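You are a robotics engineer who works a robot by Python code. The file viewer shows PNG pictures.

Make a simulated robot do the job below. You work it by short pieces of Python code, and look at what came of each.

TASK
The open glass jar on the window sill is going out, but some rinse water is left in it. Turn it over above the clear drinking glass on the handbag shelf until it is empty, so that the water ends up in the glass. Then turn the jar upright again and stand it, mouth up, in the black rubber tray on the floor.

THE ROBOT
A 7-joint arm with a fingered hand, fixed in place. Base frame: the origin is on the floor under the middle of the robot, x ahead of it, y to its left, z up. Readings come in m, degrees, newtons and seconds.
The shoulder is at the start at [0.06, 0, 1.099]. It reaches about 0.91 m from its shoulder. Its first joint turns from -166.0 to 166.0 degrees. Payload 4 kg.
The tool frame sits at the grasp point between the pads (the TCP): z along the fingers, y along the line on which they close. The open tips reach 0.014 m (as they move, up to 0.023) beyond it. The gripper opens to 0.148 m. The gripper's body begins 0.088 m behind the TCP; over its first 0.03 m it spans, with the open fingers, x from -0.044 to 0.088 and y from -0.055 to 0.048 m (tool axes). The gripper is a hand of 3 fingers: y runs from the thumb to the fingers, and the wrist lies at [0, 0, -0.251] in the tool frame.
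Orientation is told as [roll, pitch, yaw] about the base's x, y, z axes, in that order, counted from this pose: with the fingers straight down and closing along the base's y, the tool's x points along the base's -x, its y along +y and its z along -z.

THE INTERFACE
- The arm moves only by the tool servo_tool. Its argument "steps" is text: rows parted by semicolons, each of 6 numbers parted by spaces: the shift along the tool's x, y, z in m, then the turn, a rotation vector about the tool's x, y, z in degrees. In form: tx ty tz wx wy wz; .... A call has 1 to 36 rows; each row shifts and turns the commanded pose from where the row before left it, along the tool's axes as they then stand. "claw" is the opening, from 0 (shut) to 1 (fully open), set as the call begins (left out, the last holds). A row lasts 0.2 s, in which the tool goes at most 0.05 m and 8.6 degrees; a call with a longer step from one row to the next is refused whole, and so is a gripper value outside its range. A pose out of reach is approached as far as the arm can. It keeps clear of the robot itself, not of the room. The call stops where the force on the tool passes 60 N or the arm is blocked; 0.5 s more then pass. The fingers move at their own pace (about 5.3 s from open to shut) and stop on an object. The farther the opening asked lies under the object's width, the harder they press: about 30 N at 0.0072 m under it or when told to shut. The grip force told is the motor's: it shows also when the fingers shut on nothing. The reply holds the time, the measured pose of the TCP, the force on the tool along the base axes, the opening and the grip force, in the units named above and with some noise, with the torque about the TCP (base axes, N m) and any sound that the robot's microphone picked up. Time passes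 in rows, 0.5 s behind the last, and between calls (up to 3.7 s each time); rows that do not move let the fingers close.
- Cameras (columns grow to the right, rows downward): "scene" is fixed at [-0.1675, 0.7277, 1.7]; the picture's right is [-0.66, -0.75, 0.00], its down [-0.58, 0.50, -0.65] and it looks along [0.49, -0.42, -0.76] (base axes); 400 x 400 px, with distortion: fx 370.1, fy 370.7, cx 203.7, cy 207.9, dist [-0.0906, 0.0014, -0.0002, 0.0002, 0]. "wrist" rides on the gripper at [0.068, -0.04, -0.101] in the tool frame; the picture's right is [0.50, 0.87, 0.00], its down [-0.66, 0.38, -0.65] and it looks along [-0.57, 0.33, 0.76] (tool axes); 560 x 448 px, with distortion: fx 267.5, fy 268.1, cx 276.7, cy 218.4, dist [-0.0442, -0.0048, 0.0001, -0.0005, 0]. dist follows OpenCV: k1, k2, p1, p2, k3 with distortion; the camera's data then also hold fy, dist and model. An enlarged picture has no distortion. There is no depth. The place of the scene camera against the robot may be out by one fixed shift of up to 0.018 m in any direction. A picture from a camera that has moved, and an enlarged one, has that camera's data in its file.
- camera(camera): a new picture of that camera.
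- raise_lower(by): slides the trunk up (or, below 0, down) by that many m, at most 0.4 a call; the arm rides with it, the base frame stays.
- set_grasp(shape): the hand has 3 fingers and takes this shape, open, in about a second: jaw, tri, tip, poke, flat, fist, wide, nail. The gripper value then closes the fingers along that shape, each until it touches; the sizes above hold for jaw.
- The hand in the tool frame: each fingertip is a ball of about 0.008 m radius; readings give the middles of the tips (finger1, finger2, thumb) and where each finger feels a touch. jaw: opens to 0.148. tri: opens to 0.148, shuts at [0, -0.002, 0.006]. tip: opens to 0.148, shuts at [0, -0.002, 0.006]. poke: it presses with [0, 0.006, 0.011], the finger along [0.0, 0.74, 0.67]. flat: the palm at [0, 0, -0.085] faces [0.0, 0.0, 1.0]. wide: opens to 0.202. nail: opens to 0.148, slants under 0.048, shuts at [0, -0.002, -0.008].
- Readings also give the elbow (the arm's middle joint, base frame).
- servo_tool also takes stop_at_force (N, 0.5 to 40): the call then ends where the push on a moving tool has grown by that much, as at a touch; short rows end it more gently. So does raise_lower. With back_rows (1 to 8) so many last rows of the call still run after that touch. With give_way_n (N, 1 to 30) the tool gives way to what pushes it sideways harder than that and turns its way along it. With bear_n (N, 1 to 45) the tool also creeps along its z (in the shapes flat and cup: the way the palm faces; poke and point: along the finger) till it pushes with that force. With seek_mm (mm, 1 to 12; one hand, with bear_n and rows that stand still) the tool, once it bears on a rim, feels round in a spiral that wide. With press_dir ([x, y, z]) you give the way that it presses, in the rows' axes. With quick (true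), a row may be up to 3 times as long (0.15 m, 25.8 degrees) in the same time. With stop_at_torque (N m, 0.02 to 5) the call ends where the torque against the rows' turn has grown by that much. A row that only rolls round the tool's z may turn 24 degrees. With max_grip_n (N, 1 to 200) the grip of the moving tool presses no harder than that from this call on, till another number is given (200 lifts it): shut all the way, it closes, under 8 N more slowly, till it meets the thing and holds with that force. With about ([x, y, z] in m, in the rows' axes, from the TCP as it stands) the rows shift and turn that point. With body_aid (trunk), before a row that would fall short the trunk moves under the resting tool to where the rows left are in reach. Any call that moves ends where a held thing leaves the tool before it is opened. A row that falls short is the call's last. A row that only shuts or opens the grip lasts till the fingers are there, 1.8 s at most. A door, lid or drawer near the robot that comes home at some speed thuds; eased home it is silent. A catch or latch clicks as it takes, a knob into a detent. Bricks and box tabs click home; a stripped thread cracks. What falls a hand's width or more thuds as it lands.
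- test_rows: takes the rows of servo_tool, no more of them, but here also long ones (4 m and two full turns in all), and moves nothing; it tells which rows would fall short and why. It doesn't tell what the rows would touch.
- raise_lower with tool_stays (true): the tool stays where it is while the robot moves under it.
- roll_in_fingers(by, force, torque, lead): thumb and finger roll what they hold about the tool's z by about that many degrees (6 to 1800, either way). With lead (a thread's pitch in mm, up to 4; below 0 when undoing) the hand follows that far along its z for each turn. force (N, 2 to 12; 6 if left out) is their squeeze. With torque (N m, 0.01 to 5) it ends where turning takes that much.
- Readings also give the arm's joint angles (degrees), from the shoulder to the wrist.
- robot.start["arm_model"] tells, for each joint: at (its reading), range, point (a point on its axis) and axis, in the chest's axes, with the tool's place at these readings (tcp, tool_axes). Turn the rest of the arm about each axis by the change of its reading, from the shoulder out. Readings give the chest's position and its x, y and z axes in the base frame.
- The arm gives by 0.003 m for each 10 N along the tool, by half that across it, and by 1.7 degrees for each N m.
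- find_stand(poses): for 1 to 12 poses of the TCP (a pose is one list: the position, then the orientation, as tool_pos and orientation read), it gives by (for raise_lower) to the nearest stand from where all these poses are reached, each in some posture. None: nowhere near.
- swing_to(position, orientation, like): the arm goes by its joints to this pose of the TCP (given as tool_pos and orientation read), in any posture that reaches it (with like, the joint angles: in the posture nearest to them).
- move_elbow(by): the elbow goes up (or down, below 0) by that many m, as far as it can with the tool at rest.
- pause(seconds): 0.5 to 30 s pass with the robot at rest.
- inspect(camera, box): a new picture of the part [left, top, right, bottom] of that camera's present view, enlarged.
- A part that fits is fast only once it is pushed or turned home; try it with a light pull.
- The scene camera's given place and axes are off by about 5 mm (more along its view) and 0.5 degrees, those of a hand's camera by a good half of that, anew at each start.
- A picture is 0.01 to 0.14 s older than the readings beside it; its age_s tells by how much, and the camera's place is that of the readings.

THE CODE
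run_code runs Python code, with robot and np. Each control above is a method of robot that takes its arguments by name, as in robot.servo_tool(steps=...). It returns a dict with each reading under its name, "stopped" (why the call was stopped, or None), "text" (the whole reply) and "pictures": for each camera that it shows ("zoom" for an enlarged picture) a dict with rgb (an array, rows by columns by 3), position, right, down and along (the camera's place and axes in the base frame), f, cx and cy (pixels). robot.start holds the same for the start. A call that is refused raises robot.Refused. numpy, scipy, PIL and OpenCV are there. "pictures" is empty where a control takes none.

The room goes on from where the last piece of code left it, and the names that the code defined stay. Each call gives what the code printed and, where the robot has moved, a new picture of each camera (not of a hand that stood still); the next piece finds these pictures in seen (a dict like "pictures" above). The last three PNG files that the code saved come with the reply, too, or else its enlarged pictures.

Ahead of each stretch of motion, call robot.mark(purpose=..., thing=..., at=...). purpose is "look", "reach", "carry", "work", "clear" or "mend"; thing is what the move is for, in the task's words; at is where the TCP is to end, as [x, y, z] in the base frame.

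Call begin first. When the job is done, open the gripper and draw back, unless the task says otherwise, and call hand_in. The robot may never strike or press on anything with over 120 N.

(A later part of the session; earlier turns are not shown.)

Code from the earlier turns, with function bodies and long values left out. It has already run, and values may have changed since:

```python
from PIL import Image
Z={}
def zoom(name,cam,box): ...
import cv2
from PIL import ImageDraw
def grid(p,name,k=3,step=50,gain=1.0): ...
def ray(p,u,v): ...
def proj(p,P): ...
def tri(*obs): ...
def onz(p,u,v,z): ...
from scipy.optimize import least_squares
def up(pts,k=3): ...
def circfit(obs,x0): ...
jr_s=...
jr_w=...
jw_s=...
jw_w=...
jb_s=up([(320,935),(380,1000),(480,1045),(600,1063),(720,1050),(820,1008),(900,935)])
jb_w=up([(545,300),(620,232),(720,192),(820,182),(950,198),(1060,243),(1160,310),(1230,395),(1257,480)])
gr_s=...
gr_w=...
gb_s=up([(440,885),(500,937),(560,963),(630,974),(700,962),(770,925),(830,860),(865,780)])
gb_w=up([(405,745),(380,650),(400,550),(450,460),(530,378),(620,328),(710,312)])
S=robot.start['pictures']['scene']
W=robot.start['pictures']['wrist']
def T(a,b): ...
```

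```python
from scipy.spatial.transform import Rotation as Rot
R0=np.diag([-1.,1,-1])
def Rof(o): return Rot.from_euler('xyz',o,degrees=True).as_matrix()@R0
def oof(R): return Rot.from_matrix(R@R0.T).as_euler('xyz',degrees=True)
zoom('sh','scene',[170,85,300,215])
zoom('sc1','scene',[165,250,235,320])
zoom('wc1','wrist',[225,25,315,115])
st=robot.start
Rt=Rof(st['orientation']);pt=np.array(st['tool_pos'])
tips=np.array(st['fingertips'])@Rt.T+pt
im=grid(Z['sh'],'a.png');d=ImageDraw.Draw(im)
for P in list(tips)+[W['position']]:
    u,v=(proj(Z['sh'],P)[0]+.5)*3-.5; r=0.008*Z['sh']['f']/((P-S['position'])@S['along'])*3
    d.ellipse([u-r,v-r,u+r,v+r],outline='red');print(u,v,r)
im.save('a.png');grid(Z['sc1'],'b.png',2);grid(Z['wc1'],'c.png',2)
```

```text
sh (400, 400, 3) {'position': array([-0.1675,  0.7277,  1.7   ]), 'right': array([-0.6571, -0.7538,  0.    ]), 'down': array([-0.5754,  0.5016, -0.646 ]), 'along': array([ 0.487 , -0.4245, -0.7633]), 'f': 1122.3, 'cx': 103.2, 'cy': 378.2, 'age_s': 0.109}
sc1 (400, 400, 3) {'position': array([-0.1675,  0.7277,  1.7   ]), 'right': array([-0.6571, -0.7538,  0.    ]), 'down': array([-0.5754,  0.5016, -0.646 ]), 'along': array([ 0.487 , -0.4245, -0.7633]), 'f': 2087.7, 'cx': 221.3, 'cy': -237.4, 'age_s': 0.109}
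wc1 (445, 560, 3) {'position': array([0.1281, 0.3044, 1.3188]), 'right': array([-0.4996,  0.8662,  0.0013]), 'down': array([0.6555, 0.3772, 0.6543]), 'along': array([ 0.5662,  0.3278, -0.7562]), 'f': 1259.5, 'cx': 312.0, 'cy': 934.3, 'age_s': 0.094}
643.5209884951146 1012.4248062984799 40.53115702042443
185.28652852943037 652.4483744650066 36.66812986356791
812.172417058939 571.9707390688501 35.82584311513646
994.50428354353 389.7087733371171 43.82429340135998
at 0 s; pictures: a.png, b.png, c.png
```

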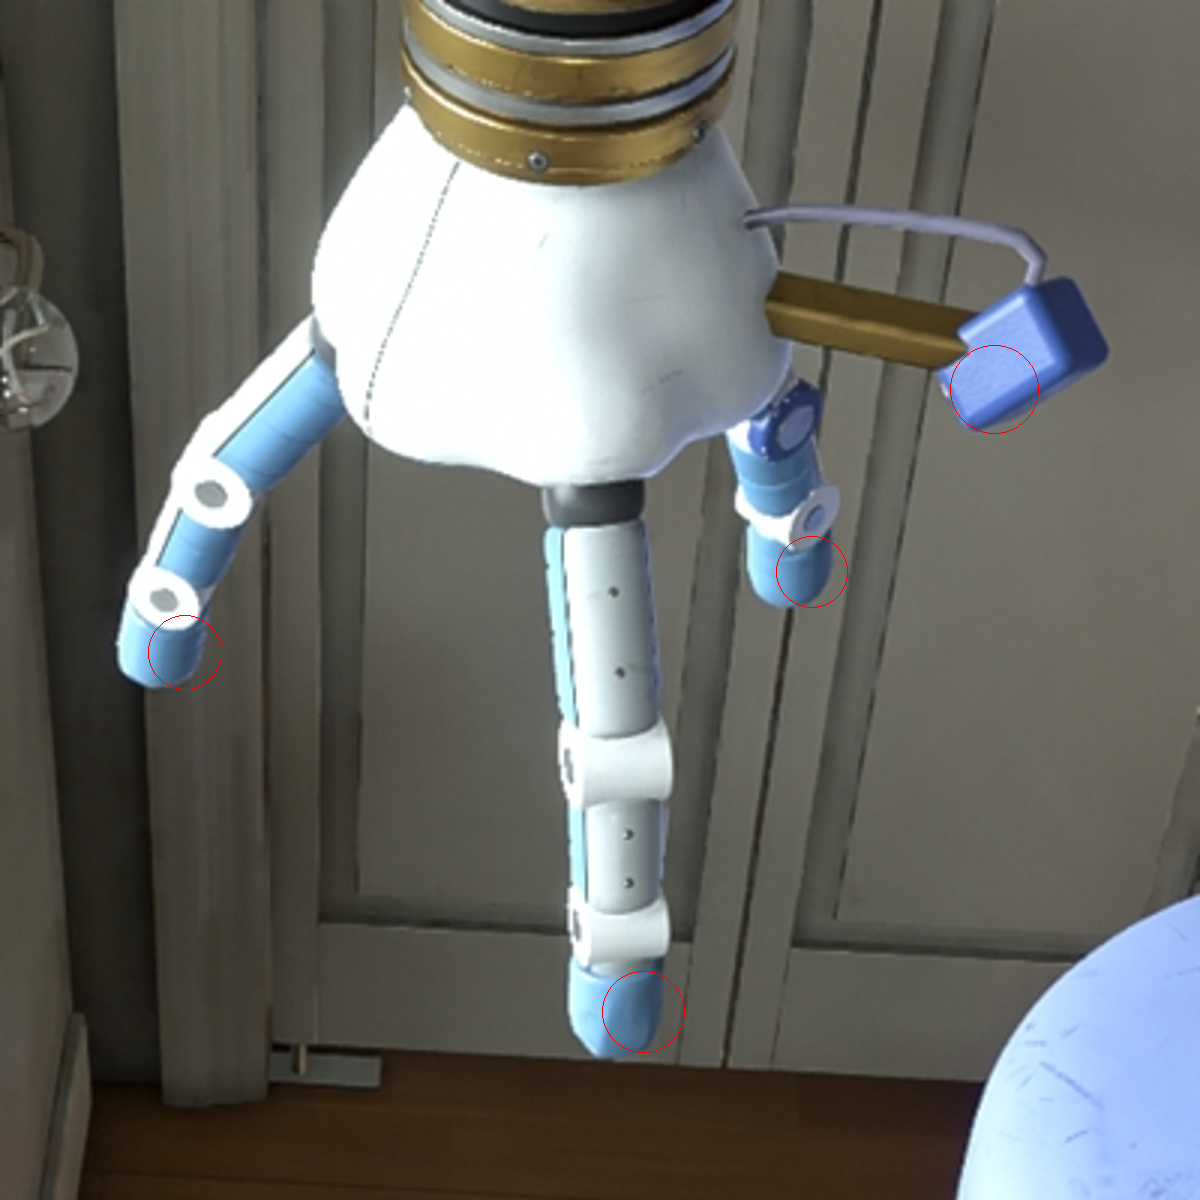

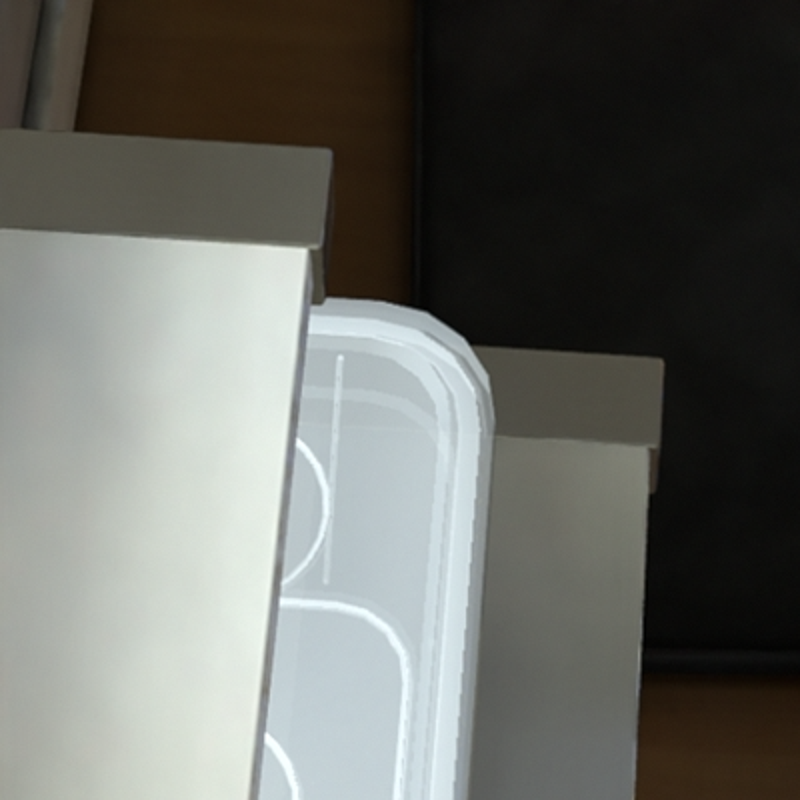

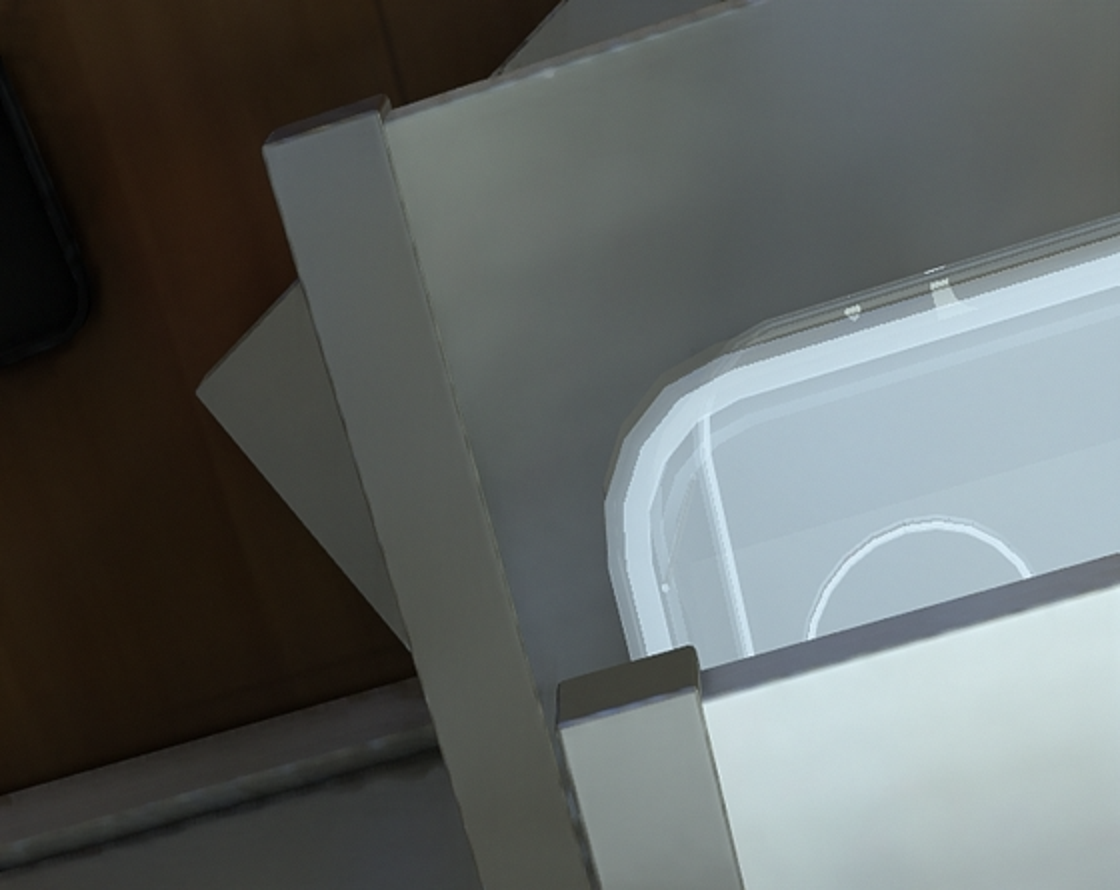

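```python
def corr(p,c):
    # c: shift (camera axes), rot (camera axes)
    A=np.stack([p['right'],p['down'],p['along']],1).astype(float)
    q=dict(p); q['position']=np.array(p['position'])+A@c[:3]
    B=A@Rot.from_rotvec(c[3:6]).as_matrix()
    q['right'],q['down'],q['along']=B.T
    return q
def isS(p): return abs(p['position'][2]-1.7)<1e-6 and abs(p['position'][0]+0.1675)<1e-6
Z['S']=S;Z['W']=W
u1=lambda u,v,k: up([(u,v)],k)[0]
known=[('sh',u1(615,1012,3),tips[0]),('sh',u1(158,648,3),tips[1]),('sh',u1(789,568,3),tips[2])]
pts={
 'sillc':[('sj',u1(862,293,3)),('wj',u1(22,541,3))],
 'frame':[('sj',u1(168,290,3)),('wj',u1(585,1083,3))],
 'pane':[('sj',u1(33,283,3)),('wj',u1(651,1160,3))],
 'sh1':[('sc1',u1(332,149,2)),('wc1',u1(558,726,2))],
 'sh2':[('sc1',u1(321,247,2)),('wc1',u1(698,688,2))],
 'lo1':[('sc1',u1(664,358,2)),('wc1',u1(263,148,2))],
 'lo2':[('sc1',u1(659,447,2)),('wc1',u1(381,109,2))],
 'bag':[('ss',u1(678,952,3)),('wb',u1(537,523,2))],
}
circs={'jrim':[('sj',jr_s),('wj',jr_w)],'jwat':[('sj',jw_s),('wj',jw_w)],'jbase':[('sj',jb_s),('wj',jb_w)],'grim':[('sg',gr_s),('wg',gr_w)],'gbase':[('sg',gb_s),('wg',gb_w)]}
c0={'jrim':[.568,.374,1.0,.056],'jwat':[.568,.374,.914,.056],'jbase':[.568,.374,.91,.06],'grim':[.123,.604,.875,.04],'gbase':[.123,.604,.78,.037]}
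def BA(verbose=True):
    global CS,CW,PT,CI
    x0=[0]*12
    for k,o in pts.items(): x0+=list(tri(*[(Z[n],*uv) for n,uv in o])[0])
    for k in circs: x0+=c0[k]
    def res(x):
        C={}
        def g(n):
            if n not in C: C[n]=corr(Z[n],x[:6] if isS(Z[n]) else x[6:12])
            return C[n]
        r=list(x[:3]/0.010)+list(x[3:6]/np.radians(0.4))+list(x[6:9]/0.0025)+list(x[9:12]/np.radians(0.3))
        for n,uv,P in known:
            p=g(n); r+=list((proj(p,P)[0]-uv)/p['f']/0.0015)
        i=12
        for k,o in pts.items():
            for n,uv in o:
                p=g(n); r+=list((proj(p,x[i:i+3])[0]-uv)/p['f']/0.0008)
            i+=3
        for k,o in circs.items():
            c=x[i:i+4];i+=4
            for n,P in o:
                p=g(n)
                for u,v in P:
                    Q=onz(p,u,v,c[2]); r.append((np.hypot(*(Q[:2]-c[:2]))-c[3])/(0.0008 if 'rim' in k else 0.002))
        return np.array(r)
    s=least_squares(res,np.array(x0,float),x_scale=0.01)
    x=s.x;CS=x[:6];CW=x[6:12]
    sd=np.sqrt(np.diag(np.linalg.inv(s.jac.T@s.jac)))
    PT={};CI={};i=12
    print('rms',np.sqrt(np.mean(s.fun**2)),'CS',CS[:3],np.degrees(CS[3:]),'CW',CW[:3],np.degrees(CW[3:]))
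    for k in pts: PT[k]=x[i:i+3]; print(k,PT[k],sd[i:i+3]); i+=3
    for k in circs: CI[k]=x[i:i+4]; print(k,CI[k],sd[i:i+4]); i+=4
np.set_printoptions(precision=4,suppress=True)
BA()
def cc(p): return corr(p,CS if isS(p) else CW)
```

```text
rms 0.3679475904575165 CS [0.0045 0.0029 0.003 ] [ 0.2013  0.1365 -0.2193] CW [0.0014 0.0013 0.0027] [0.0233 0.0554 0.1295]
sillc [0.6517 0.2571 0.9137] [0.0064 0.0032 0.0056]
frame [0.695  0.3752 0.9525] [0.0064 0.0027 0.005 ]
pane [0.7136 0.3925 0.9516] [0.0066 0.0027 0.005 ]
sh1 [0.269  0.3741 0.7951] [0.0028 0.0021 0.0061]
sh2 [0.2492 0.3944 0.7952] [0.0026 0.0021 0.0061]
lo1 [0.2398 0.2764 0.6145] [0.0031 0.0029 0.009 ]
lo2 [0.2195 0.2969 0.6144] [0.0029 0.0028 0.0089]
bag [0.0712 0.6566 0.9222] [0.0021 0.0028 0.0048]
jrim [0.5529 0.374  1.0122 0.0548] [0.0046 0.0023 0.004  0.0005]
jwat [0.5531 0.3739 0.9271 0.0549] [0.005  0.0024 0.0051 0.0007]
jbase [0.5544 0.3736 0.9203 0.0575] [0.0054 0.0025 0.0057 0.0014]
grim [0.12   0.6004 0.883  0.0393] [0.0021 0.0024 0.005  0.0004]
gbase [0.1196 0.6005 0.7969 0.0346] [0.0024 0.0027 0.0079 0.0015]
at 0 s; pictures: none, as the robot has not moved
```

```python
def fing(p,u,v,psi,off):
    o,d=ray(cc(p),u,v); o=Rt.T@(o-pt); d=Rt.T@d
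    e=np.array([np.cos(np.radians(psi)),np.sin(np.radians(psi)),0]); n=np.array([-e[1],e[0],0])
    s=np.sign(o@n); t=(s*off-o@n)/(d@n); P=o+t*d
    return round(P@e,4),round(P[2],4)
print('f2 scene',[fing(Z['sh'],*u1(u,v,3),150,o) for u,v,o in [(335,345,0),(210,493,.01),(163,600,.0095),(158,648,0)]])
print('f1 wrist',[fing(W,*u1(u,v,2.5),30,o) for u,v,o in [(1170,1000,0),(1250,472,.0105),(1190,299,.01),(1155,280,0)]])
print('th wrist',[fing(W,*u1(u,v,2.5),270,o) for u,v,o in [(265,1020,0),(172,468,.0105),(212,295,.01),(250,275,0)]])
# sill seam line and front edge
for nm,uvs,k in [('ss',[(478,0),(330,520),(156,1199)],3),('sj',[(862,293),(623,1199)],3),('wj',[(22,537),(1679,202)],3),('wb',[(690,864),(1119,778)],2)]:
    print('seam',nm,[onz(cc(Z[nm]),*u1(u,v,k),0.914)[:2] for u,v in uvs])
for nm,uvs,k in [('ss',[(548,0),(400,600),(245,1199)],3),('sj',[(1008,215),(785,1199)],3),('wj',[(0,390),(1500,45)],3)]:
    print('edge',nm,[onz(cc(Z[nm]),*u1(u,v,k),0.914)[:2] for u,v in uvs])
for nm,uvs,k in [('ss',[(563,0),(425,600),(283,1199)],3),('sj',[(1028,290),(812,1199)],3),('wj',[(40,290),(1350,2)],3)]:
    print('lowedge',nm,[[onz(cc(Z[nm]),*u1(u,v,k),z)[:2].sum()*.7071 for u,v in uvs] for z in (0.9,0.89,0.88)])
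print('shelf edge',[onz(cc(Z['ss']),*u1(u,v,3),0.795)[:2] for u,v in [(988,230),(888,1199)]])
zoom('sb','scene',[105,350,185,400]);grid(Z['sb'],'a.png',3,gain=1.5)
```

```text
f2 scene [(np.float64(0.0418), np.float64(-0.0833)), (np.float64(0.0648), np.float64(-0.0486)), (np.float64(0.0761), np.float64(-0.017)), (np.float64(0.0816), np.float64(0.0057))]
f1 wrist [(np.float64(0.0436), np.float64(-0.0904)), (np.float64(0.0687), np.float64(-0.0546)), (np.float64(0.0793), np.float64(-0.0249)), (np.float64(0.0855), np.float64(-0.0022))]
th wrist [(np.float64(0.0348), np.float64(-0.0902)), (np.float64(0.0629), np.float64(-0.049)), (np.float64(0.0754), np.float64(-0.017)), (np.float64(0.0813), np.float64(0.0078))]
seam ss [array([0.3895, 0.5198]), array([0.2505, 0.6632]), array([0.1136, 0.7971])]
seam sj [array([0.6518, 0.2571]), array([0.4867, 0.4219])]
seam wj [array([0.6502, 0.257 ]), array([0.4496, 0.4599])]
seam wb [array([0.1056, 0.8063]), array([0.026 , 0.8874])]
edge ss [array([0.373 , 0.5007]), array([0.2138, 0.6605]), array([0.0982, 0.7792])]
edge sj [array([0.6524, 0.2222]), array([0.4689, 0.4013])]
edge wj [array([0.6169, 0.2471]), array([0.4356, 0.4229])]
lowedge ss [[np.float64(0.6163171536951357), np.float64(0.6144678835895471), np.float64(0.6142512763157332)], [np.float64(0.6191411931661479), np.float64(0.6172686865000085), np.float64(0.6170493574993801)], [np.float64(0.6219652326371599), np.float64(0.6200694894104698), np.float64(0.6198474386830268)]]
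lowedge sj [[np.float64(0.6149688041979677), np.float64(0.6147848683323167)], [np.float64(0.6177759013063474), np.float64(0.6175896542386351)], [np.float64(0.6205829984147266), np.float64(0.6203944401449535)]]
lowedge wj [[np.float64(0.6035511962081573), np.float64(0.6037079723185141)], [np.float64(0.6106089896519363), np.float64(0.6107695202362349)], [np.float64(0.6176667830957152), np.float64(0.6178310681539554)]]
shelf edge [array([0.2515, 0.3981]), array([0.01  , 0.6388])]
sb (400, 400, 3) {'position': array([-0.1675,  0.7277,  1.7   ]), 'right': array([-0.6571, -0.7538,  0.    ]), 'down': array([-0.5754,  0.5016, -0.646 ]), 'along': array([ 0.487 , -0.4245, -0.7633]), 'f': 1781.9, 'cx': 491.4, 'cy': -624.0, 'age_s': 0.109}
at 0 s; pictures: sb.png, a.png
```

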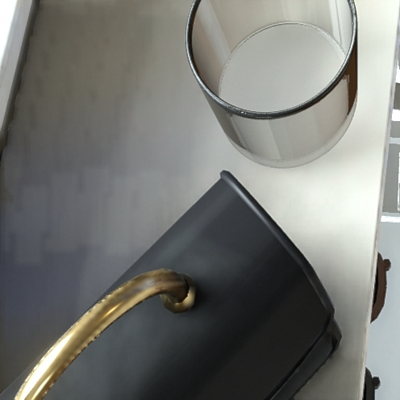

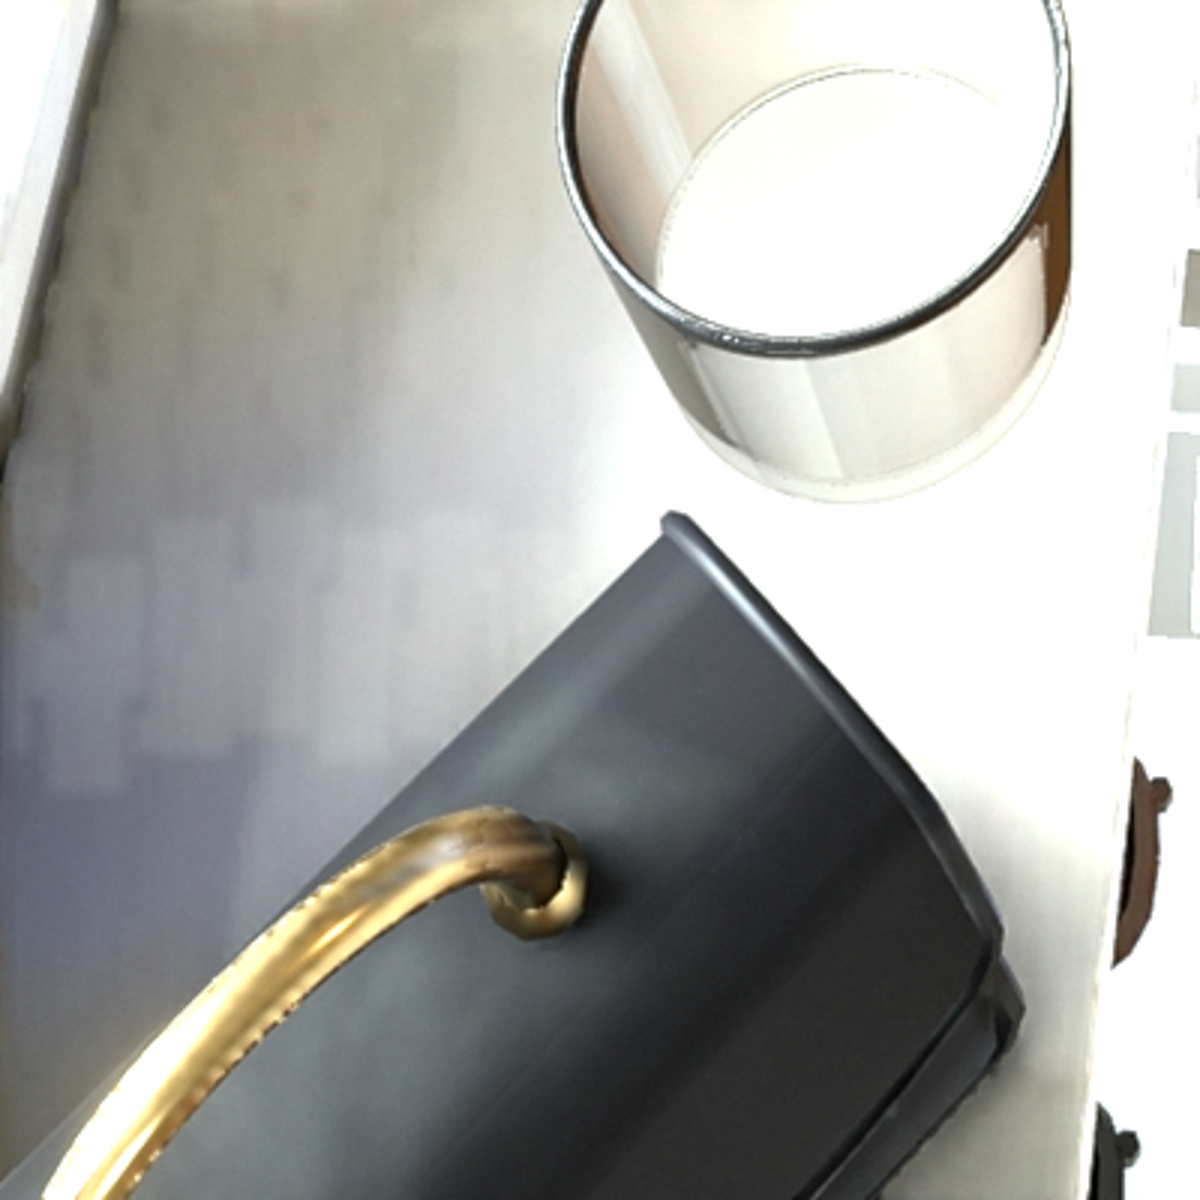

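```python
def T2(*o): return tri(*[(cc(Z[n]),*u1(u,v,k)) for n,u,v,k in o])
print('bag back corner',T2(('sb',672,513,3),('wb',537,523,2)))
print('bag front top',T2(('sb',1000,935,3),('wb',752,322,2)))
print('handle base',T2(('sb',535,880,3),('wb',785,520,2)))
print('bag bottom',[onz(cc(Z['wb']),*u1(u,v,2),0.797) for u,v in [(282,385),(440,212)]])
print('far top',[onz(cc(Z['wb']),*u1(u,v,2),0.922) for u,v in [(898,765),(1110,590)]])
# jar silhouette
for nm,P in [('wj',[(520,360),(470,470),(420,585),(390,650),(383,700),(380,750),(1252,540),(1230,690),(1210,800),(1200,850),(1180,890),(1165,915)]),('sj',[(300,880),(260,740),(228,630),(224,590),(230,550),(945,700),(943,580),(935,510),(915,465),(895,425)])]:
    out=[]
    for u,v in P:
        o,d=ray(cc(Z[nm]),*u1(u,v,3)); c=CI['jrim'][:2]; t=((c-o[:2])@d[:2])/(d[:2]@d[:2]); Q=o+t*d
        out.append((round(float(np.hypot(*(Q[:2]-c))),4),round(float(Q[2]),4)))
    print(nm,out)
AM=robot.start['arm_model']
def fk(q,cz=1.0991):
    R=np.eye(3);t=np.zeros(3);P=[]
    for i in range(7):
        a=np.array(AM['axis'][i]);a/=np.linalg.norm(a);p=np.array(AM['point'][i])
        P.append(R@p+t+[0,0,cz])
        Ri=Rot.from_rotvec(a*np.radians(q[i]-AM['at'][i])).as_matrix()
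        t=R@(p-Ri@p)+t;R=R@Ri
    return R@np.array(AM['tcp'])+t+[0,0,cz],R@np.array(AM['tool_axes']).T,np.array(P)
print(fk(AM['at']))
```

```text
bag back corner (array([0.0713, 0.6561, 0.9228]), [2.5214458760915354e-05, 2.5214458760814147e-05])
bag front top (array([0.0095, 0.6573, 0.9146]), [0.008388491486058523, 0.008388491486058504])
handle base (array([0.0418, 0.6972, 0.9364]), [0.00016741987080521752, 0.0001674198708052749])
bag bottom [array([0.0688, 0.6532, 0.797 ]), array([0.0148, 0.6524, 0.797 ])]
far top [array([0.0582, 0.8149, 0.922 ]), array([0.0046, 0.8075, 0.922 ])]
wj [(0.0575, 0.9281), (0.0582, 0.9518), (0.0585, 0.9748), (0.0589, 0.9872), (0.0572, 0.9955), (0.0551, 1.0033), (0.0577, 0.9275), (0.0583, 0.9589), (0.0582, 0.9803), (0.058, 0.9896), (0.0561, 0.997), (0.0547, 1.0016)]
sj [(0.0578, 0.9265), (0.0583, 0.9602), (0.0588, 0.9856), (0.0577, 0.9942), (0.0552, 1.0022), (0.0565, 0.9411), (0.0591, 0.969), (0.0595, 0.9849), (0.0572, 0.9952), (0.0549, 1.0043)]
(array([0.1973, 0.343 , 1.2155]), array([[-1.    , -0.0001, -0.0001],
       [-0.0001,  1.    ,  0.    ],
       [ 0.0001,  0.    , -1.    ]]), array([[ 0.06  , -0.0001,  0.9374],
       [ 0.06  , -0.0002,  1.0993],
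       [ 0.0614,  0.0023,  1.2002],
       [ 0.078 ,  0.0418,  1.4348],
       [ 0.1164,  0.1385,  1.4697],
       [ 0.1973,  0.3429,  1.4662],
       [ 0.1973,  0.343 ,  1.3962]]))
at 0 s; pictures: none, as the robot has not moved
```

```python
G=np.array([0.120,0.6005,0.883]); J=np.array([0.553,0.374])
nv=np.array([1,1,0])/2**.5; tv=np.array([1,-1,0])/2**.5
def sbox(Q,lo,hi):
    lo=np.array(lo);hi=np.array(hi);d=np.maximum(lo-Q,Q-hi)
    return np.linalg.norm(np.maximum(d,0),axis=1)+np.minimum(d.max(1),0)
def env(P):
    Q=np.stack([P@nv,P@tv,P[:,2]],1)
    d=np.stack([np.hypot(P[:,0]-G[0],P[:,1]-G[1])-0.0395,P[:,2]-G[2],0.795-P[:,2]],1)
    return {'sill':sbox(Q,[0.615,-2,0.88],[0.9,0.305,0.914]),'wall':sbox(Q,[0.643,-2,0],[0.9,2,0.914]),'jamb':sbox(Q,[0.643,0.279,0],[0.9,2,3]),
      'frame':sbox(Q,[0.71,-2,0.9],[0.9,0.3,0.935]),'pane':sbox(Q,[0.757,-2,0.9],[0.9,0.3,3]),
      'shelf':sbox(Q,[0.455,-2,0.755],[0.65,-0.074,0.797]),'low':sbox(Q,[0.364,-2,0.57],[0.65,-0.025,0.615]),'boxes':sbox(Q,[0.40,-2,0.6],[0.65,-0.05,0.72]),
      'bag':sbox(P,[-0.005,0.652,0.79],[0.072,0.82,0.935]),'handle':sbox(P,[0.025,0.69,0.9],[0.05,0.79,0.995]),
      'glass':np.linalg.norm(np.maximum(d,0),axis=1)+np.minimum(d.max(1),0)}
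def ring(r,z,n=48,c=(0,0)):
    a=np.linspace(0,2*np.pi,n,endpoint=False);return np.stack([c[0]+r*np.cos(a),c[1]+r*np.sin(a),np.full(n,z)],1)
ZR=-0.034
def body():
    B={}
    B['jar']=(np.vstack([ring(0.055,ZR),ring(0.055,ZR+.01)]+[ring(0.0587,ZR+h) for h in np.linspace(0.024,0.098,9)]),0)
    f=[]
    for psi in (30,150,270):
        for z in np.linspace(-0.092,0.008,12):
            r=np.interp(z,[-0.092,-0.049,-0.018,0.008],[0.035,0.063,0.069,0.067]);f.append([r*np.cos(np.radians(psi)),r*np.sin(np.radians(psi)),z])
    B['fing']=(np.array(f),0.011)
    B['hand']=(np.vstack([ring(0.05,z) for z in np.linspace(-0.085,-0.3,12)]),0)
    B['cam']=(np.array([[0.075,-0.044,-0.11]]),0.025)
    return B
BD=body()
def clear(p,R,parts=None):
    out=[]
    for b,(P,r) in BD.items():
        if parts and b not in parts: continue
        for k,d in env(P@R.T+p).items(): out.append((round(float(d.min()-r),3),b,k))
    return sorted(out)
bt=np.array([np.cos(np.radians(210)),np.sin(np.radians(210)),0])
LIP=bt*0.053+[0,0,ZR]
def Rpour(phi,th):
    Ru=Rof([0,0,phi+180+30-360])
    b=Ru@bt; ax=np.cross([0,0,1],b)
    return Rot.from_rotvec(ax*np.radians(th)).as_matrix()@Ru
def ppour(phi,th,h,off=0.0):
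    R=Rpour(phi,th); L=G+[off*np.cos(np.radians(phi)),off*np.sin(np.radians(phi)),h]
    return L-R@LIP,R
for phi in (20,35,45,55,65):
    print('phi',phi)
    for th in (60,70,75,80,90,100,110,120,135):
        for h in np.arange(0.015,0.15,0.005):
            c=clear(*ppour(phi,th,h,0.005))
            if c[0][0]>=0.012: break
        print('  ',th,round(h,3),c[:2])
print([onz(cc(S),*u1(u,v,3),0.92) for u,v in [(825,650),(880,800),(1000,930),(1190,1040),(950,540)]])
```

```text
phi 20
   60 0.085 [(0.012, 'jar', 'sill'), (0.032, 'jar', 'wall')]
   70 0.075 [(0.013, 'jar', 'sill'), (0.032, 'jar', 'wall')]
   75 0.07 [(0.014, 'jar', 'sill'), (0.033, 'jar', 'wall')]
   80 0.065 [(0.015, 'jar', 'sill'), (0.033, 'fing', 'bag')]
   90 0.045 [(0.012, 'jar', 'sill'), (0.013, 'fing', 'bag')]
   100 0.05 [(0.013, 'fing', 'bag'), (0.028, 'cam', 'handle')]
   110 0.055 [(0.012, 'fing', 'bag'), (0.031, 'hand', 'bag')]
   120 0.06 [(0.012, 'fing', 'bag'), (0.03, 'hand', 'bag')]
   135 0.07 [(0.013, 'fing', 'bag'), (0.014, 'cam', 'bag')]
phi 35
   60 0.085 [(0.013, 'jar', 'sill'), (0.035, 'jar', 'wall')]
   70 0.08 [(0.015, 'jar', 'sill'), (0.037, 'jar', 'wall')]
   75 0.075 [(0.015, 'jar', 'sill'), (0.036, 'jar', 'wall')]
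   80 0.065 [(0.013, 'jar', 'sill'), (0.028, 'fing', 'bag')]
   90 0.05 [(0.013, 'fing', 'bag'), (0.014, 'jar', 'sill')]
   100 0.055 [(0.015, 'fing', 'bag'), (0.036, 'jar', 'bag')]
   110 0.055 [(0.013, 'fing', 'bag'), (0.035, 'jar', 'bag')]
   120 0.06 [(0.015, 'fing', 'bag'), (0.033, 'hand', 'glass')]
   135 0.065 [(0.015, 'fing', 'bag'), (0.019, 'hand', 'glass')]
phi 45
   60 0.08 [(0.014, 'jar', 'sill'), (0.033, 'fing', 'bag')]
   70 0.075 [(0.012, 'jar', 'sill'), (0.032, 'fing', 'bag')]
   75 0.075 [(0.015, 'jar', 'sill'), (0.033, 'fing', 'bag')]
   80 0.065 [(0.012, 'jar', 'sill'), (0.024, 'fing', 'bag')]
   90 0.05 [(0.012, 'fing', 'bag'), (0.014, 'jar', 'sill')]
   100 0.055 [(0.016, 'fing', 'bag'), (0.035, 'jar', 'bag')]
   110 0.055 [(0.015, 'fing', 'bag'), (0.034, 'jar', 'bag')]
   120 0.055 [(0.015, 'fing', 'bag'), (0.029, 'hand', 'glass')]
   135 0.06 [(0.014, 'hand', 'glass'), (0.017, 'fing', 'bag')]
phi 55
   60 0.085 [(0.013, 'jar', 'sill'), (0.03, 'fing', 'bag')]
   70 0.08 [(0.015, 'jar', 'sill'), (0.031, 'fing', 'bag')]
   75 0.075 [(0.015, 'jar', 'sill'), (0.028, 'fing', 'bag')]
   80 0.065 [(0.013, 'jar', 'sill'), (0.02, 'fing', 'bag')]
   90 0.055 [(0.013, 'fing', 'bag'), (0.019, 'jar', 'sill')]
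   100 0.055 [(0.015, 'fing', 'bag'), (0.035, 'jar', 'bag')]
   110 0.05 [(0.012, 'fing', 'bag'), (0.032, 'jar', 'bag')]
   120 0.05 [(0.013, 'fing', 'bag'), (0.025, 'hand', 'glass')]
   135 0.06 [(0.014, 'hand', 'glass'), (0.023, 'fing', 'bag')]
phi 65
   60 0.085 [(0.012, 'jar', 'sill'), (0.023, 'fing', 'bag')]
   70 0.075 [(0.012, 'jar', 'sill'), (0.021, 'fing', 'bag')]
   75 0.07 [(0.013, 'jar', 'sill'), (0.02, 'fing', 'bag')]
   80 0.065 [(0.014, 'jar', 'sill'), (0.017, 'fing', 'bag')]
   90 0.055 [(0.012, 'fing', 'bag'), (0.02, 'jar', 'sill')]
   100 0.055 [(0.015, 'fing', 'bag'), (0.03, 'jar', 'bag')]
   110 0.05 [(0.014, 'fing', 'bag'), (0.029, 'jar', 'bag')]
   120 0.045 [(0.013, 'fing', 'bag'), (0.022, 'hand', 'glass')]
   135 0.06 [(0.014, 'hand', 'glass'), (0.029, 'fing', 'bag')]
[array([0.1778, 0.162 , 0.92  ]), array([0.0418, 0.2457, 0.92  ]), array([-0.0942,  0.2648,  0.92  ]), array([-0.2416,  0.2305,  0.92  ]), array([ 0.1903, -0.0384,  0.92  ])]
at 0 s; pictures: none, as the robot has not moved
```

```python
from scipy.spatial.transform import Slerp
from scipy.interpolate import CubicSpline, PchipInterpolator
last=robot.start
def cur(): return np.array(last['tool_pos']),Rof(last['orientation'])
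def rows(poses,start=None):
    p,R=start or cur(); out=[];mx=[0,0]
    for q,Q in poses:
        t=R.T@(q-p); w=Rot.from_matrix(R.T@Q).as_rotvec(degrees=True)
        mx=[max(mx[0],np.linalg.norm(t)),max(mx[1],np.linalg.norm(w))]
        out.append(' '.join(f'{x:.5f}' for x in t)+' '+' '.join(f'{x:.3f}' for x in w)); p,R=q,Q
    print('rows',len(out),'max',np.round(mx,3))
    return '; '.join(out)
def ease(n): 
    s=np.arange(1,n+1)/n; return (1-np.cos(np.pi*s))/2
def bez(P,s):
    P=[np.array(x,float) for x in P]
    while len(P)>1: P=[a*(1-s)+b*s for a,b in zip(P,P[1:])]
    return P[0]
def path(ctrl,R1,n,start=None):
    p,R=start or cur(); sl=Slerp([0,1],Rot.from_matrix([R,R1]))
    return [(bez([p]+list(ctrl),s),sl(s).as_matrix()) for s in ease(n)]
def go(poses,**k):
    global last
    last=robot.servo_tool(steps=rows(poses),**k); print(last['text'],'\nstopped',last['stopped']); return last
Rg=Rof([0,0,-70])
P1=path([[0.40,0.36,1.20],[0.553,0.374,1.17],[0.553,0.374,1.06]],Rg,18)
print(robot.test_rows(steps=rows(P1+[(np.array([.553,.374,.978]),Rg)]))['text'])
bt=np.array([np.cos(np.radians(195)),np.sin(np.radians(195)),0]);LIP=bt*0.053+[0,0,ZR]
def Rpour(phi,th):
    Ru=Rof([0,0,phi+195-360]); b=Ru@bt; ax=np.cross([0,0,1],b)
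    return Rot.from_rotvec(ax*np.radians(th)).as_matrix()@Ru
PP=[ppour(45,th,h,-0.012) for th,h in [(60,0.08),(75,0.05),(90,0.035),(110,0.035),(135,0.06)]]
for x in PP: print(x[0],oof(x[1]),clear(*x)[:3])
print(robot.find_stand(poses=[list(map(float,p))+list(map(float,oof(R))) for p,R in PP])['text'])
print(robot.test_rows(steps=rows([P1[-1],(np.array([.553,.374,.978]),Rg),(np.array([.5,.35,1.03]),Rg),(np.array([.25,.45,1.03]),Rpour(45,25))]+PP))['text'])
print(robot.find_stand(poses=[[0.5,-0.08,0.075,0,0,-140],[0.5,-0.08,0.2,0,0,-140]])['text'])
```

```text
rows 19 max [0.082 6.086]
every row is in reach
fingertips at the last pose, as now bent (base frame): [[0.567, 0.454, 0.974], [0.616, 0.321, 0.974], [0.476, 0.346, 0.974]]
[0.1511 0.6316 0.9919] [  24.1461   56.7741 -106.8132] [(0.028, 'jar', 'sill'), (0.036, 'fing', 'handle'), (0.038, 'jar', 'glass')]
[0.1444 0.6249 0.9754] [ 44.007   68.9094 -89.007 ] [(0.019, 'fing', 'bag'), (0.02, 'jar', 'sill'), (0.028, 'jar', 'bag')]
[0.1356 0.6161 0.971 ] [ 90.  75. -45.] [(0.008, 'fing', 'bag'), (0.02, 'jar', 'sill'), (0.023, 'jar', 'bag')]
[0.1213 0.6018 0.9794] [144.5834  65.1858   6.9237] [(0.013, 'fing', 'bag'), (0.024, 'jar', 'bag'), (0.029, 'fing', 'glass')]
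[0.102  0.5825 1.0045] [165.4892  43.0795  24.2464] [(0.027, 'hand', 'glass'), (0.036, 'fing', 'bag'), (0.041, 'fing', 'glass')]
by: -0.1
rows 9 max [ 0.388 70.1  ]
would fall short: row 5, 6, 7, 8, 9 (row 5: the arm would meet the robot's body; short by 0.094 m and 16.0 degrees; the last pose is in reach with the trunk moved by -0.05 m; with body_aid the robot looks for a place from which the rows are in reach)
fingertips at the last pose, as now bent (base frame): [[0.081, 0.531, 1.066], [0.175, 0.574, 0.969], [0.06, 0.652, 0.995]]
by: -0.5
at 0 s; pictures: scene, wrist
```

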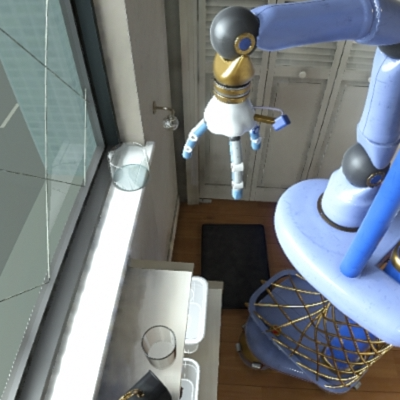

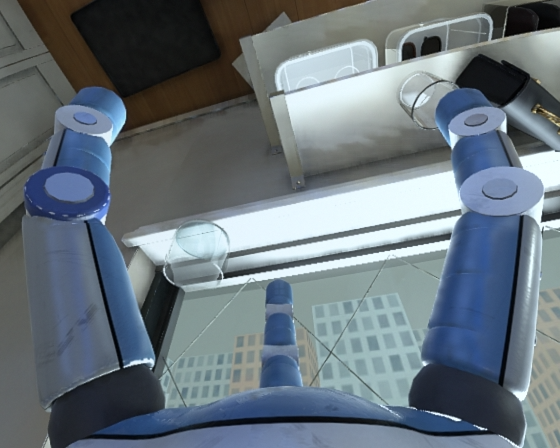

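```python
print('pole',onz(cc(S),*u1(1052,805,3),0.92),[onz(cc(S),*u1(1200,545,3),z) for z in (1.1,1.15,1.2)])
import io,contextlib
def qrows(*a,**k):
    with contextlib.redirect_stdout(io.StringIO()): return rows(*a,**k)
for phi in (45,52,60,68):
    PP=[ppour(phi,th,h,-0.012) for th,h in [(45,0.11),(60,0.08),(75,0.05),(90,0.04),(110,0.04),(120,0.05),(135,0.06)]]
    print(phi,robot.test_rows(steps=qrows([P1[-1],(np.array([.553,.374,.978]),Rg),(np.array([.5,.35,1.03]),Rg),(np.array([.25,.45,1.03]),Rpour(phi,25))]+PP))['text'].split('\n')[0])
    print(robot.find_stand(poses=[list(map(float,p))+list(map(float,oof(R))) for p,R in PP])['text'])
RG=np.array(AM['range'])
def ik(p,R,cz,q0,j3=None):
    def res(q):
        a,B,_=fk(q,cz); r=list((a-p)*1000)+list(Rot.from_matrix(B@R.T).as_rotvec(degrees=True)*5)+list((q-q0)*0.002)
        if j3 is not None: r.append(q[2]-j3)
        return r
    s=least_squares(res,np.clip(q0,RG[:,0]+.1,RG[:,1]-.1),bounds=(RG[:,0],RG[:,1])); return s.x,np.linalg.norm(s.fun[:6])
for phi in (45,55):
  for cz in (1.0,0.9):
    q=np.array([-80,30,0,90,0,0,60.])
    for th,h in [(45,0.11),(60,0.08),(75,0.05),(90,0.04),(110,0.04),(135,0.06)]:
        q,e=ik(*ppour(phi,th,h,-0.012),cz,q,0);P=fk(q,cz)[2]
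        print(phi,cz,th,q.round(0),round(e,1),P[3],P[5])
```

```text
pole [-0.0561  0.1422  0.92  ] [array([-0.0258, -0.0091,  1.1   ]), array([-0.038 ,  0.0525,  1.15  ]), array([-0.0501,  0.114 ,  1.2   ])]
45 would fall short: row 6, 7, 8, 9, 10, 11 (row 6: the arm would meet the robot's body; short by 0.012 m and 12.0 degrees; the last pose is in reach with the trunk moved by -0.05 m; with body_aid the robot looks for a place from which the rows are in reach)
by: -0.1
52 would fall short: row 7, 8, 9, 10, 11 (row 7: joint 5, 7 at its end (1 is at the shoulder); short by 0.005 m and 3.0 degrees; another posture of the arm reaches the last pose; with body_aid the robot looks for a place from which the rows are in reach)
by: 0.0
60 would fall short: row 7, 8, 9, 10, 11 (row 7: joint 5, 7 at its end (1 is at the shoulder); short by 0.004 m and 3.0 degrees; another posture of the arm reaches the last pose; with body_aid the robot looks for a place from which the rows are in reach)
by: 0.0
68 would fall short: row 7, 8, 9, 10, 11 (row 7: joint 5, 7 at its end (1 is at the shoulder); short by 0.004 m and 3.0 degrees; another posture of the arm reaches the last pose; with body_aid the robot looks for a place from which the rows are in reach)
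by: 0.0
45 1.0 45 [-93.  30.  -0.  83. -48.  45. 152.] 0.0 [0.0482 0.1981 1.2744] [0.0297 0.5101 1.1837]
45 1.0 60 [-104.   30.  -10.   91.  -67.   41.  172.] 23.6 [0.0181 0.1971 1.2722] [0.0019 0.4938 1.1395]
45 1.0 75 [-146.   60.  -71.   98.  -32.   14.  172.] 25.5 [-0.1683  0.195   1.1564] [-0.0319  0.4741  1.0594]
45 1.0 90 [-155.   90.  -87.  106.   -6.    4.  172.] 10.9 [-0.2302  0.1741  0.9955] [-0.0442  0.4407  0.9807]
45 1.0 110 [-158.  118.  -97.  109.   15.    8.  172.] 21.8 [-0.2047  0.144   0.846 ] [-0.0469  0.4204  0.9138]
45 1.0 135 [-159.  118. -104.  107.    8.   18.  172.] 117.9 [-0.2081  0.1416  0.8498] [-0.0822  0.4265  0.9439]
45 0.9 45 [-93.  27.  -0.  69. -39.  57. 137.] 0.0 [0.049  0.1853 1.1833] [0.0297 0.5101 1.1837]
45 0.9 60 [-97.  23.  -0.  87. -67.  48. 166.] 0.0 [0.0385 0.1647 1.1951] [-0.0024  0.478   1.1173]
45 0.9 75 [-109.   26.  -13.   88.  -74.   48.  172.] 50.7 [0.0078 0.1721 1.187 ] [-0.0254  0.4815  1.092 ]
45 0.9 90 [-154.   72.  -89.  102.  -24.   10.  172.] 19.3 [-0.2138  0.1711  1.0017] [-0.0496  0.4517  0.9881]
45 0.9 110 [-155.  106. -103.  109.    2.    5.  172.] 14.1 [-0.2219  0.1678  0.817 ] [-0.0484  0.4289  0.9039]
45 0.9 135 [-153.  118. -113.  108.    8.   12.  172.] 75.3 [-0.1942  0.1698  0.7549] [-0.0613  0.4305  0.8972]
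55 1.0 45 [-92.  27.  -0.  87. -46.  36. 142.] 0.0 [0.055 0.186 1.283] [0.0468 0.4958 1.1837]
55 1.0 60 [-99.  27.  -6.  96. -74.  31. 172.] 23.1 [0.0356 0.1821 1.2845] [0.0242 0.4736 1.1402]
55 1.0 75 [-98.  31.  -0. 110.  59. -50.  41.] 0.0 [0.0322 0.2023 1.2701] [0.0009 0.4304 1.0402]
55 1.0 90 [-100.   38.   -0.  114.   48.  -70.   54.] 0.0 [0.0201 0.2314 1.244 ] [-0.0112  0.4132  0.9759]
55 1.0 110 [-100.   49.   -0.  112.   42.  -96.   62.] 0.0 [0.0105 0.2734 1.1934] [-0.0141  0.409   0.8986]
55 1.0 135 [-108.   62.  -13.  102.   46. -115.   70.] 5.0 [-0.0301  0.3013  1.1252] [0.0014 0.4358 0.8306]
55 0.9 45 [-92.  24.  -0.  74. -34.  49. 127.] 0.0 [0.0554 0.1706 1.1925] [0.0468 0.4958 1.1837]
55 0.9 60 [-95.  20.  -0.  93. -69.  37. 162.] 0.0 [0.0475 0.1464 1.2051] [0.0208 0.4586 1.1173]
55 0.9 75 [-102.   21.   -7.   95.  -81.   38.  172.] 53.6 [0.0314 0.1496 1.2025] [0.0028 0.4565 1.0982]
55 0.9 90 [-105.   22.   -7.   93.  -86.   45.  172.] 115.6 [0.0228 0.1527 1.2   ] [-0.0224  0.4596  1.1017]
55 0.9 110 [ -49.   63.   81.  112. -164.  106.  172.] 71.8 [0.2301 0.2533 1.0466] [-0.0413  0.4116  0.9621]
55 0.9 135 [ -61.   52.   67.  110. -164.  115.  172.] 153.7 [0.166  0.2562 1.0943] [-0.0809  0.4105  0.9489]
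at 0 s; pictures: scene, wrist
```

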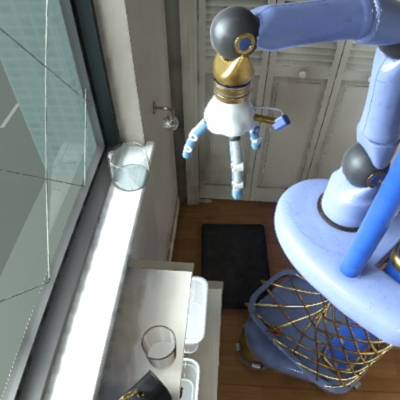

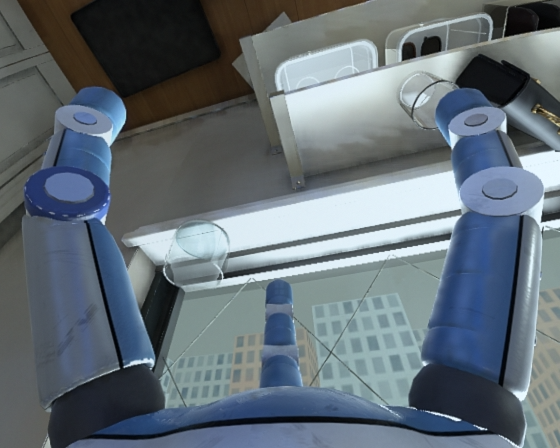

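```python
PSI=75
bt=np.array([np.cos(np.radians(PSI)),np.sin(np.radians(PSI)),0]);LIP=bt*0.053+[0,0,ZR]
def Rpour(phi,th):
    Ru=Rof([0,0,phi+PSI]); b=Ru@bt; ax=np.cross([0,0,1],b)
    return Rot.from_rotvec(ax*np.radians(th)).as_matrix()@Ru
Rg=Rof([0,0,75])
P1=path([[0.40,0.36,1.20],[0.553,0.374,1.17],[0.553,0.374,1.06]],Rg,18)
for phi in (45,52,60):
    PP=[ppour(phi,th,h,-0.012) for th,h in [(45,0.11),(60,0.08),(75,0.05),(90,0.04),(110,0.04),(120,0.05),(135,0.06)]]
    print(phi,robot.test_rows(steps=qrows([P1[-1],(np.array([.553,.374,.978]),Rg),(np.array([.5,.35,1.03]),Rg),(np.array([.25,.5,1.03]),Rpour(phi,25))]+PP))['text'].split('\n')[0])
    print(robot.find_stand(poses=[list(map(float,p))+list(map(float,oof(R))) for p,R in PP])['text'])
    print([clear(*x)[0] for x in PP])
for phi in (45,52):
  for cz in (0.95,0.88):
    q=np.array([-80,30,0,90,-30,50,-120.])
    for th,h in [(30,0.13),(45,0.11),(60,0.08),(75,0.05),(90,0.04),(110,0.04),(135,0.06)]:
        q,e=ik(*ppour(phi,th,h,-0.012),cz,q,0);P=fk(q,cz)[2]
        print(phi,cz,th,q.round(0),round(e,1),P[3],P[5])
```

```text
45 would fall short: row 11 (row 11: the arm would meet the robot's body; short by 0.008 m and 7.0 degrees; the last pose is in reach with the trunk moved by -0.05 m; with body_aid the robot looks for a place from which the rows are in reach)
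by: -0.1
[(0.038, 'fing', 'handle'), (0.028, 'jar', 'sill'), (0.019, 'fing', 'bag'), (0.013, 'fing', 'bag'), (0.018, 'fing', 'bag'), (0.028, 'fing', 'bag'), (0.027, 'hand', 'glass')]
52 would fall short: row 11 (row 11: the arm would meet the robot's body; short by 0.007 m and 7.0 degrees; the last pose is in reach with the trunk moved by -0.05 m; with body_aid the robot looks for a place from which the rows are in reach)
by: -0.1
[(0.034, 'fing', 'handle'), (0.024, 'jar', 'sill'), (0.016, 'fing', 'bag'), (0.013, 'fing', 'bag'), (0.021, 'fing', 'bag'), (0.032, 'fing', 'bag'), (0.027, 'hand', 'glass')]
60 would fall short: row 11 (row 11: the arm would meet the robot's body; short by 0.008 m and 7.0 degrees; another posture of the arm reaches the last pose; with body_aid the robot looks for a place from which the rows are in reach)
by: 0.0
[(0.029, 'fing', 'handle'), (0.021, 'jar', 'sill'), (0.013, 'fing', 'bag'), (0.013, 'fing', 'bag'), (0.024, 'fing', 'bag'), (0.033, 'hand', 'glass'), (0.027, 'hand', 'glass')]
45 0.95 30 [ -89.   35.    0.   57.  -22.   67. -116.] 0.0 [0.063  0.2232 1.2047] [0.0674 0.5478 1.2271]
45 0.95 45 [-93.  28.  -0.  77. -43.  51. -96.] 0.0 [0.0488 0.1887 1.231 ] [0.0297 0.5101 1.1837]
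45 0.95 60 [-97.  26.  -0.  92. -74.  45. -64.] 0.0 [0.0368 0.178  1.2372] [-0.0024  0.478   1.1173]
45 0.95 75 [-101.   29.   -0.  102. -102.   55.  -35.] 0.0 [0.0233 0.1917 1.2268] [-0.0267  0.4537  1.0404]
45 0.95 90 [-103.   35.   -0.  107. -116.   71.  -19.] 0.0 [0.0101 0.2151 1.2067] [-0.0417  0.4388  0.9761]
45 0.95 110 [-104.   44.   -0.  107. -126.   94.   -9.] 0.0 [-0.0015  0.2539  1.1654] [-0.0453  0.4352  0.8988]
45 0.95 135 [-106.   56.   -7.  100. -133.  115.   -4.] 2.9 [-0.017   0.2894  1.1079] [-0.0243  0.4577  0.8295]
45 0.88 30 [ -89.   39.    0.   37.  -21.   81. -122.] 0.0 [0.0633 0.2415 1.1174] [0.0674 0.5477 1.2271]
45 0.88 45 [ -93.   27.   -0.   66.  -38.   60. -105.] 0.0 [0.049  0.1859 1.1629] [0.0297 0.5101 1.1837]
45 0.88 60 [-97.  22.  -0.  85. -65.  49. -78.] 0.0 [0.039  0.1609 1.1773] [-0.0024  0.478   1.1173]
45 0.88 75 [-101.   23.   -0.   98.  -94.   53.  -47.] 0.0 [0.0288 0.1628 1.1753] [-0.0267  0.4537  1.0403]
45 0.88 90 [-103.   27.   -0.  105. -113.   67.  -29.] 0.0 [0.0183 0.1799 1.1639] [-0.0417  0.4387  0.9761]
45 0.88 110 [-104.   35.   -0.  108. -127.   89.  -16.] 0.0 [0.0074 0.2171 1.1345] [-0.0453  0.4352  0.8988]
45 0.88 135 [-100.   46.   -0.  103. -141.  114.  -12.] 0.0 [0.0119 0.2638 1.0867] [-0.0234  0.4571  0.8273]
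52 0.95 30 [ -88.   34.    0.   60.  -19.   63. -123.] 0.0 [0.0657 0.2169 1.21  ] [0.0742 0.5417 1.2271]
52 0.95 45 [ -92.   26.   -0.   80.  -41.   44. -103.] 0.0 [0.0533 0.179  1.2374] [0.0414 0.4997 1.1837]
52 0.95 60 [-96.  23.  -0.  96. -78.  38. -64.] 0.0 [0.0433 0.1661 1.2447] [0.0135 0.464  1.1173]
52 0.95 75 [ -99.   26.   -0.  107. -111.   49.  -30.] 0.0 [0.0321 0.1797 1.2357] [-0.0077  0.4369  1.0404]
52 0.95 90 [-101.   32.   -0.  112. -125.   67.  -14.] 0.0 [0.0206 0.205  1.2166] [-0.0208  0.4203  0.9761]
52 0.95 110 [-101.   42.   -0.  112. -134.   93.   -4.] 0.0 [0.01   0.2479 1.1752] [-0.0239  0.4163  0.8988]
52 0.95 135 [-104.   54.   -7.  104. -138.  115.    2.] 3.6 [-0.0092  0.2866  1.1163] [-0.0061  0.4414  0.8301]
52 0.88 30 [ -88.   37.    0.   41.  -18.   77. -128.] 0.0 [0.0661 0.2325 1.1261] [0.0742 0.5417 1.2271]
52 0.88 45 [ -92.   25.   -0.   69.  -34.   54. -112.] 0.0 [0.0535 0.1749 1.17  ] [0.0414 0.4997 1.1837]
52 0.88 60 [-96.  20.  -0.  89. -65.  41. -81.] 0.0 [0.0452 0.1472 1.1847] [0.0135 0.464  1.1173]
52 0.88 75 [ -99.   20.   -0.  102. -101.   46.  -44.] 0.0 [0.037  0.1482 1.1837] [-0.0077  0.4369  1.0403]
52 0.88 90 [-101.   24.   -0.  110. -121.   62.  -23.] 0.0 [0.0281 0.1661 1.1734] [-0.0208  0.4202  0.9761]
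52 0.88 110 [-101.   32.   -0.  113. -134.   86.  -11.] 0.0 [0.0182 0.2072 1.1446] [-0.0239  0.4163  0.8988]
52 0.88 135 [ -98.   44.   -0.  108. -146.  113.   -7.] 0.0 [0.022  0.2584 1.0955] [-0.0048  0.4407  0.8273]
at 0 s; pictures: scene, wrist
```

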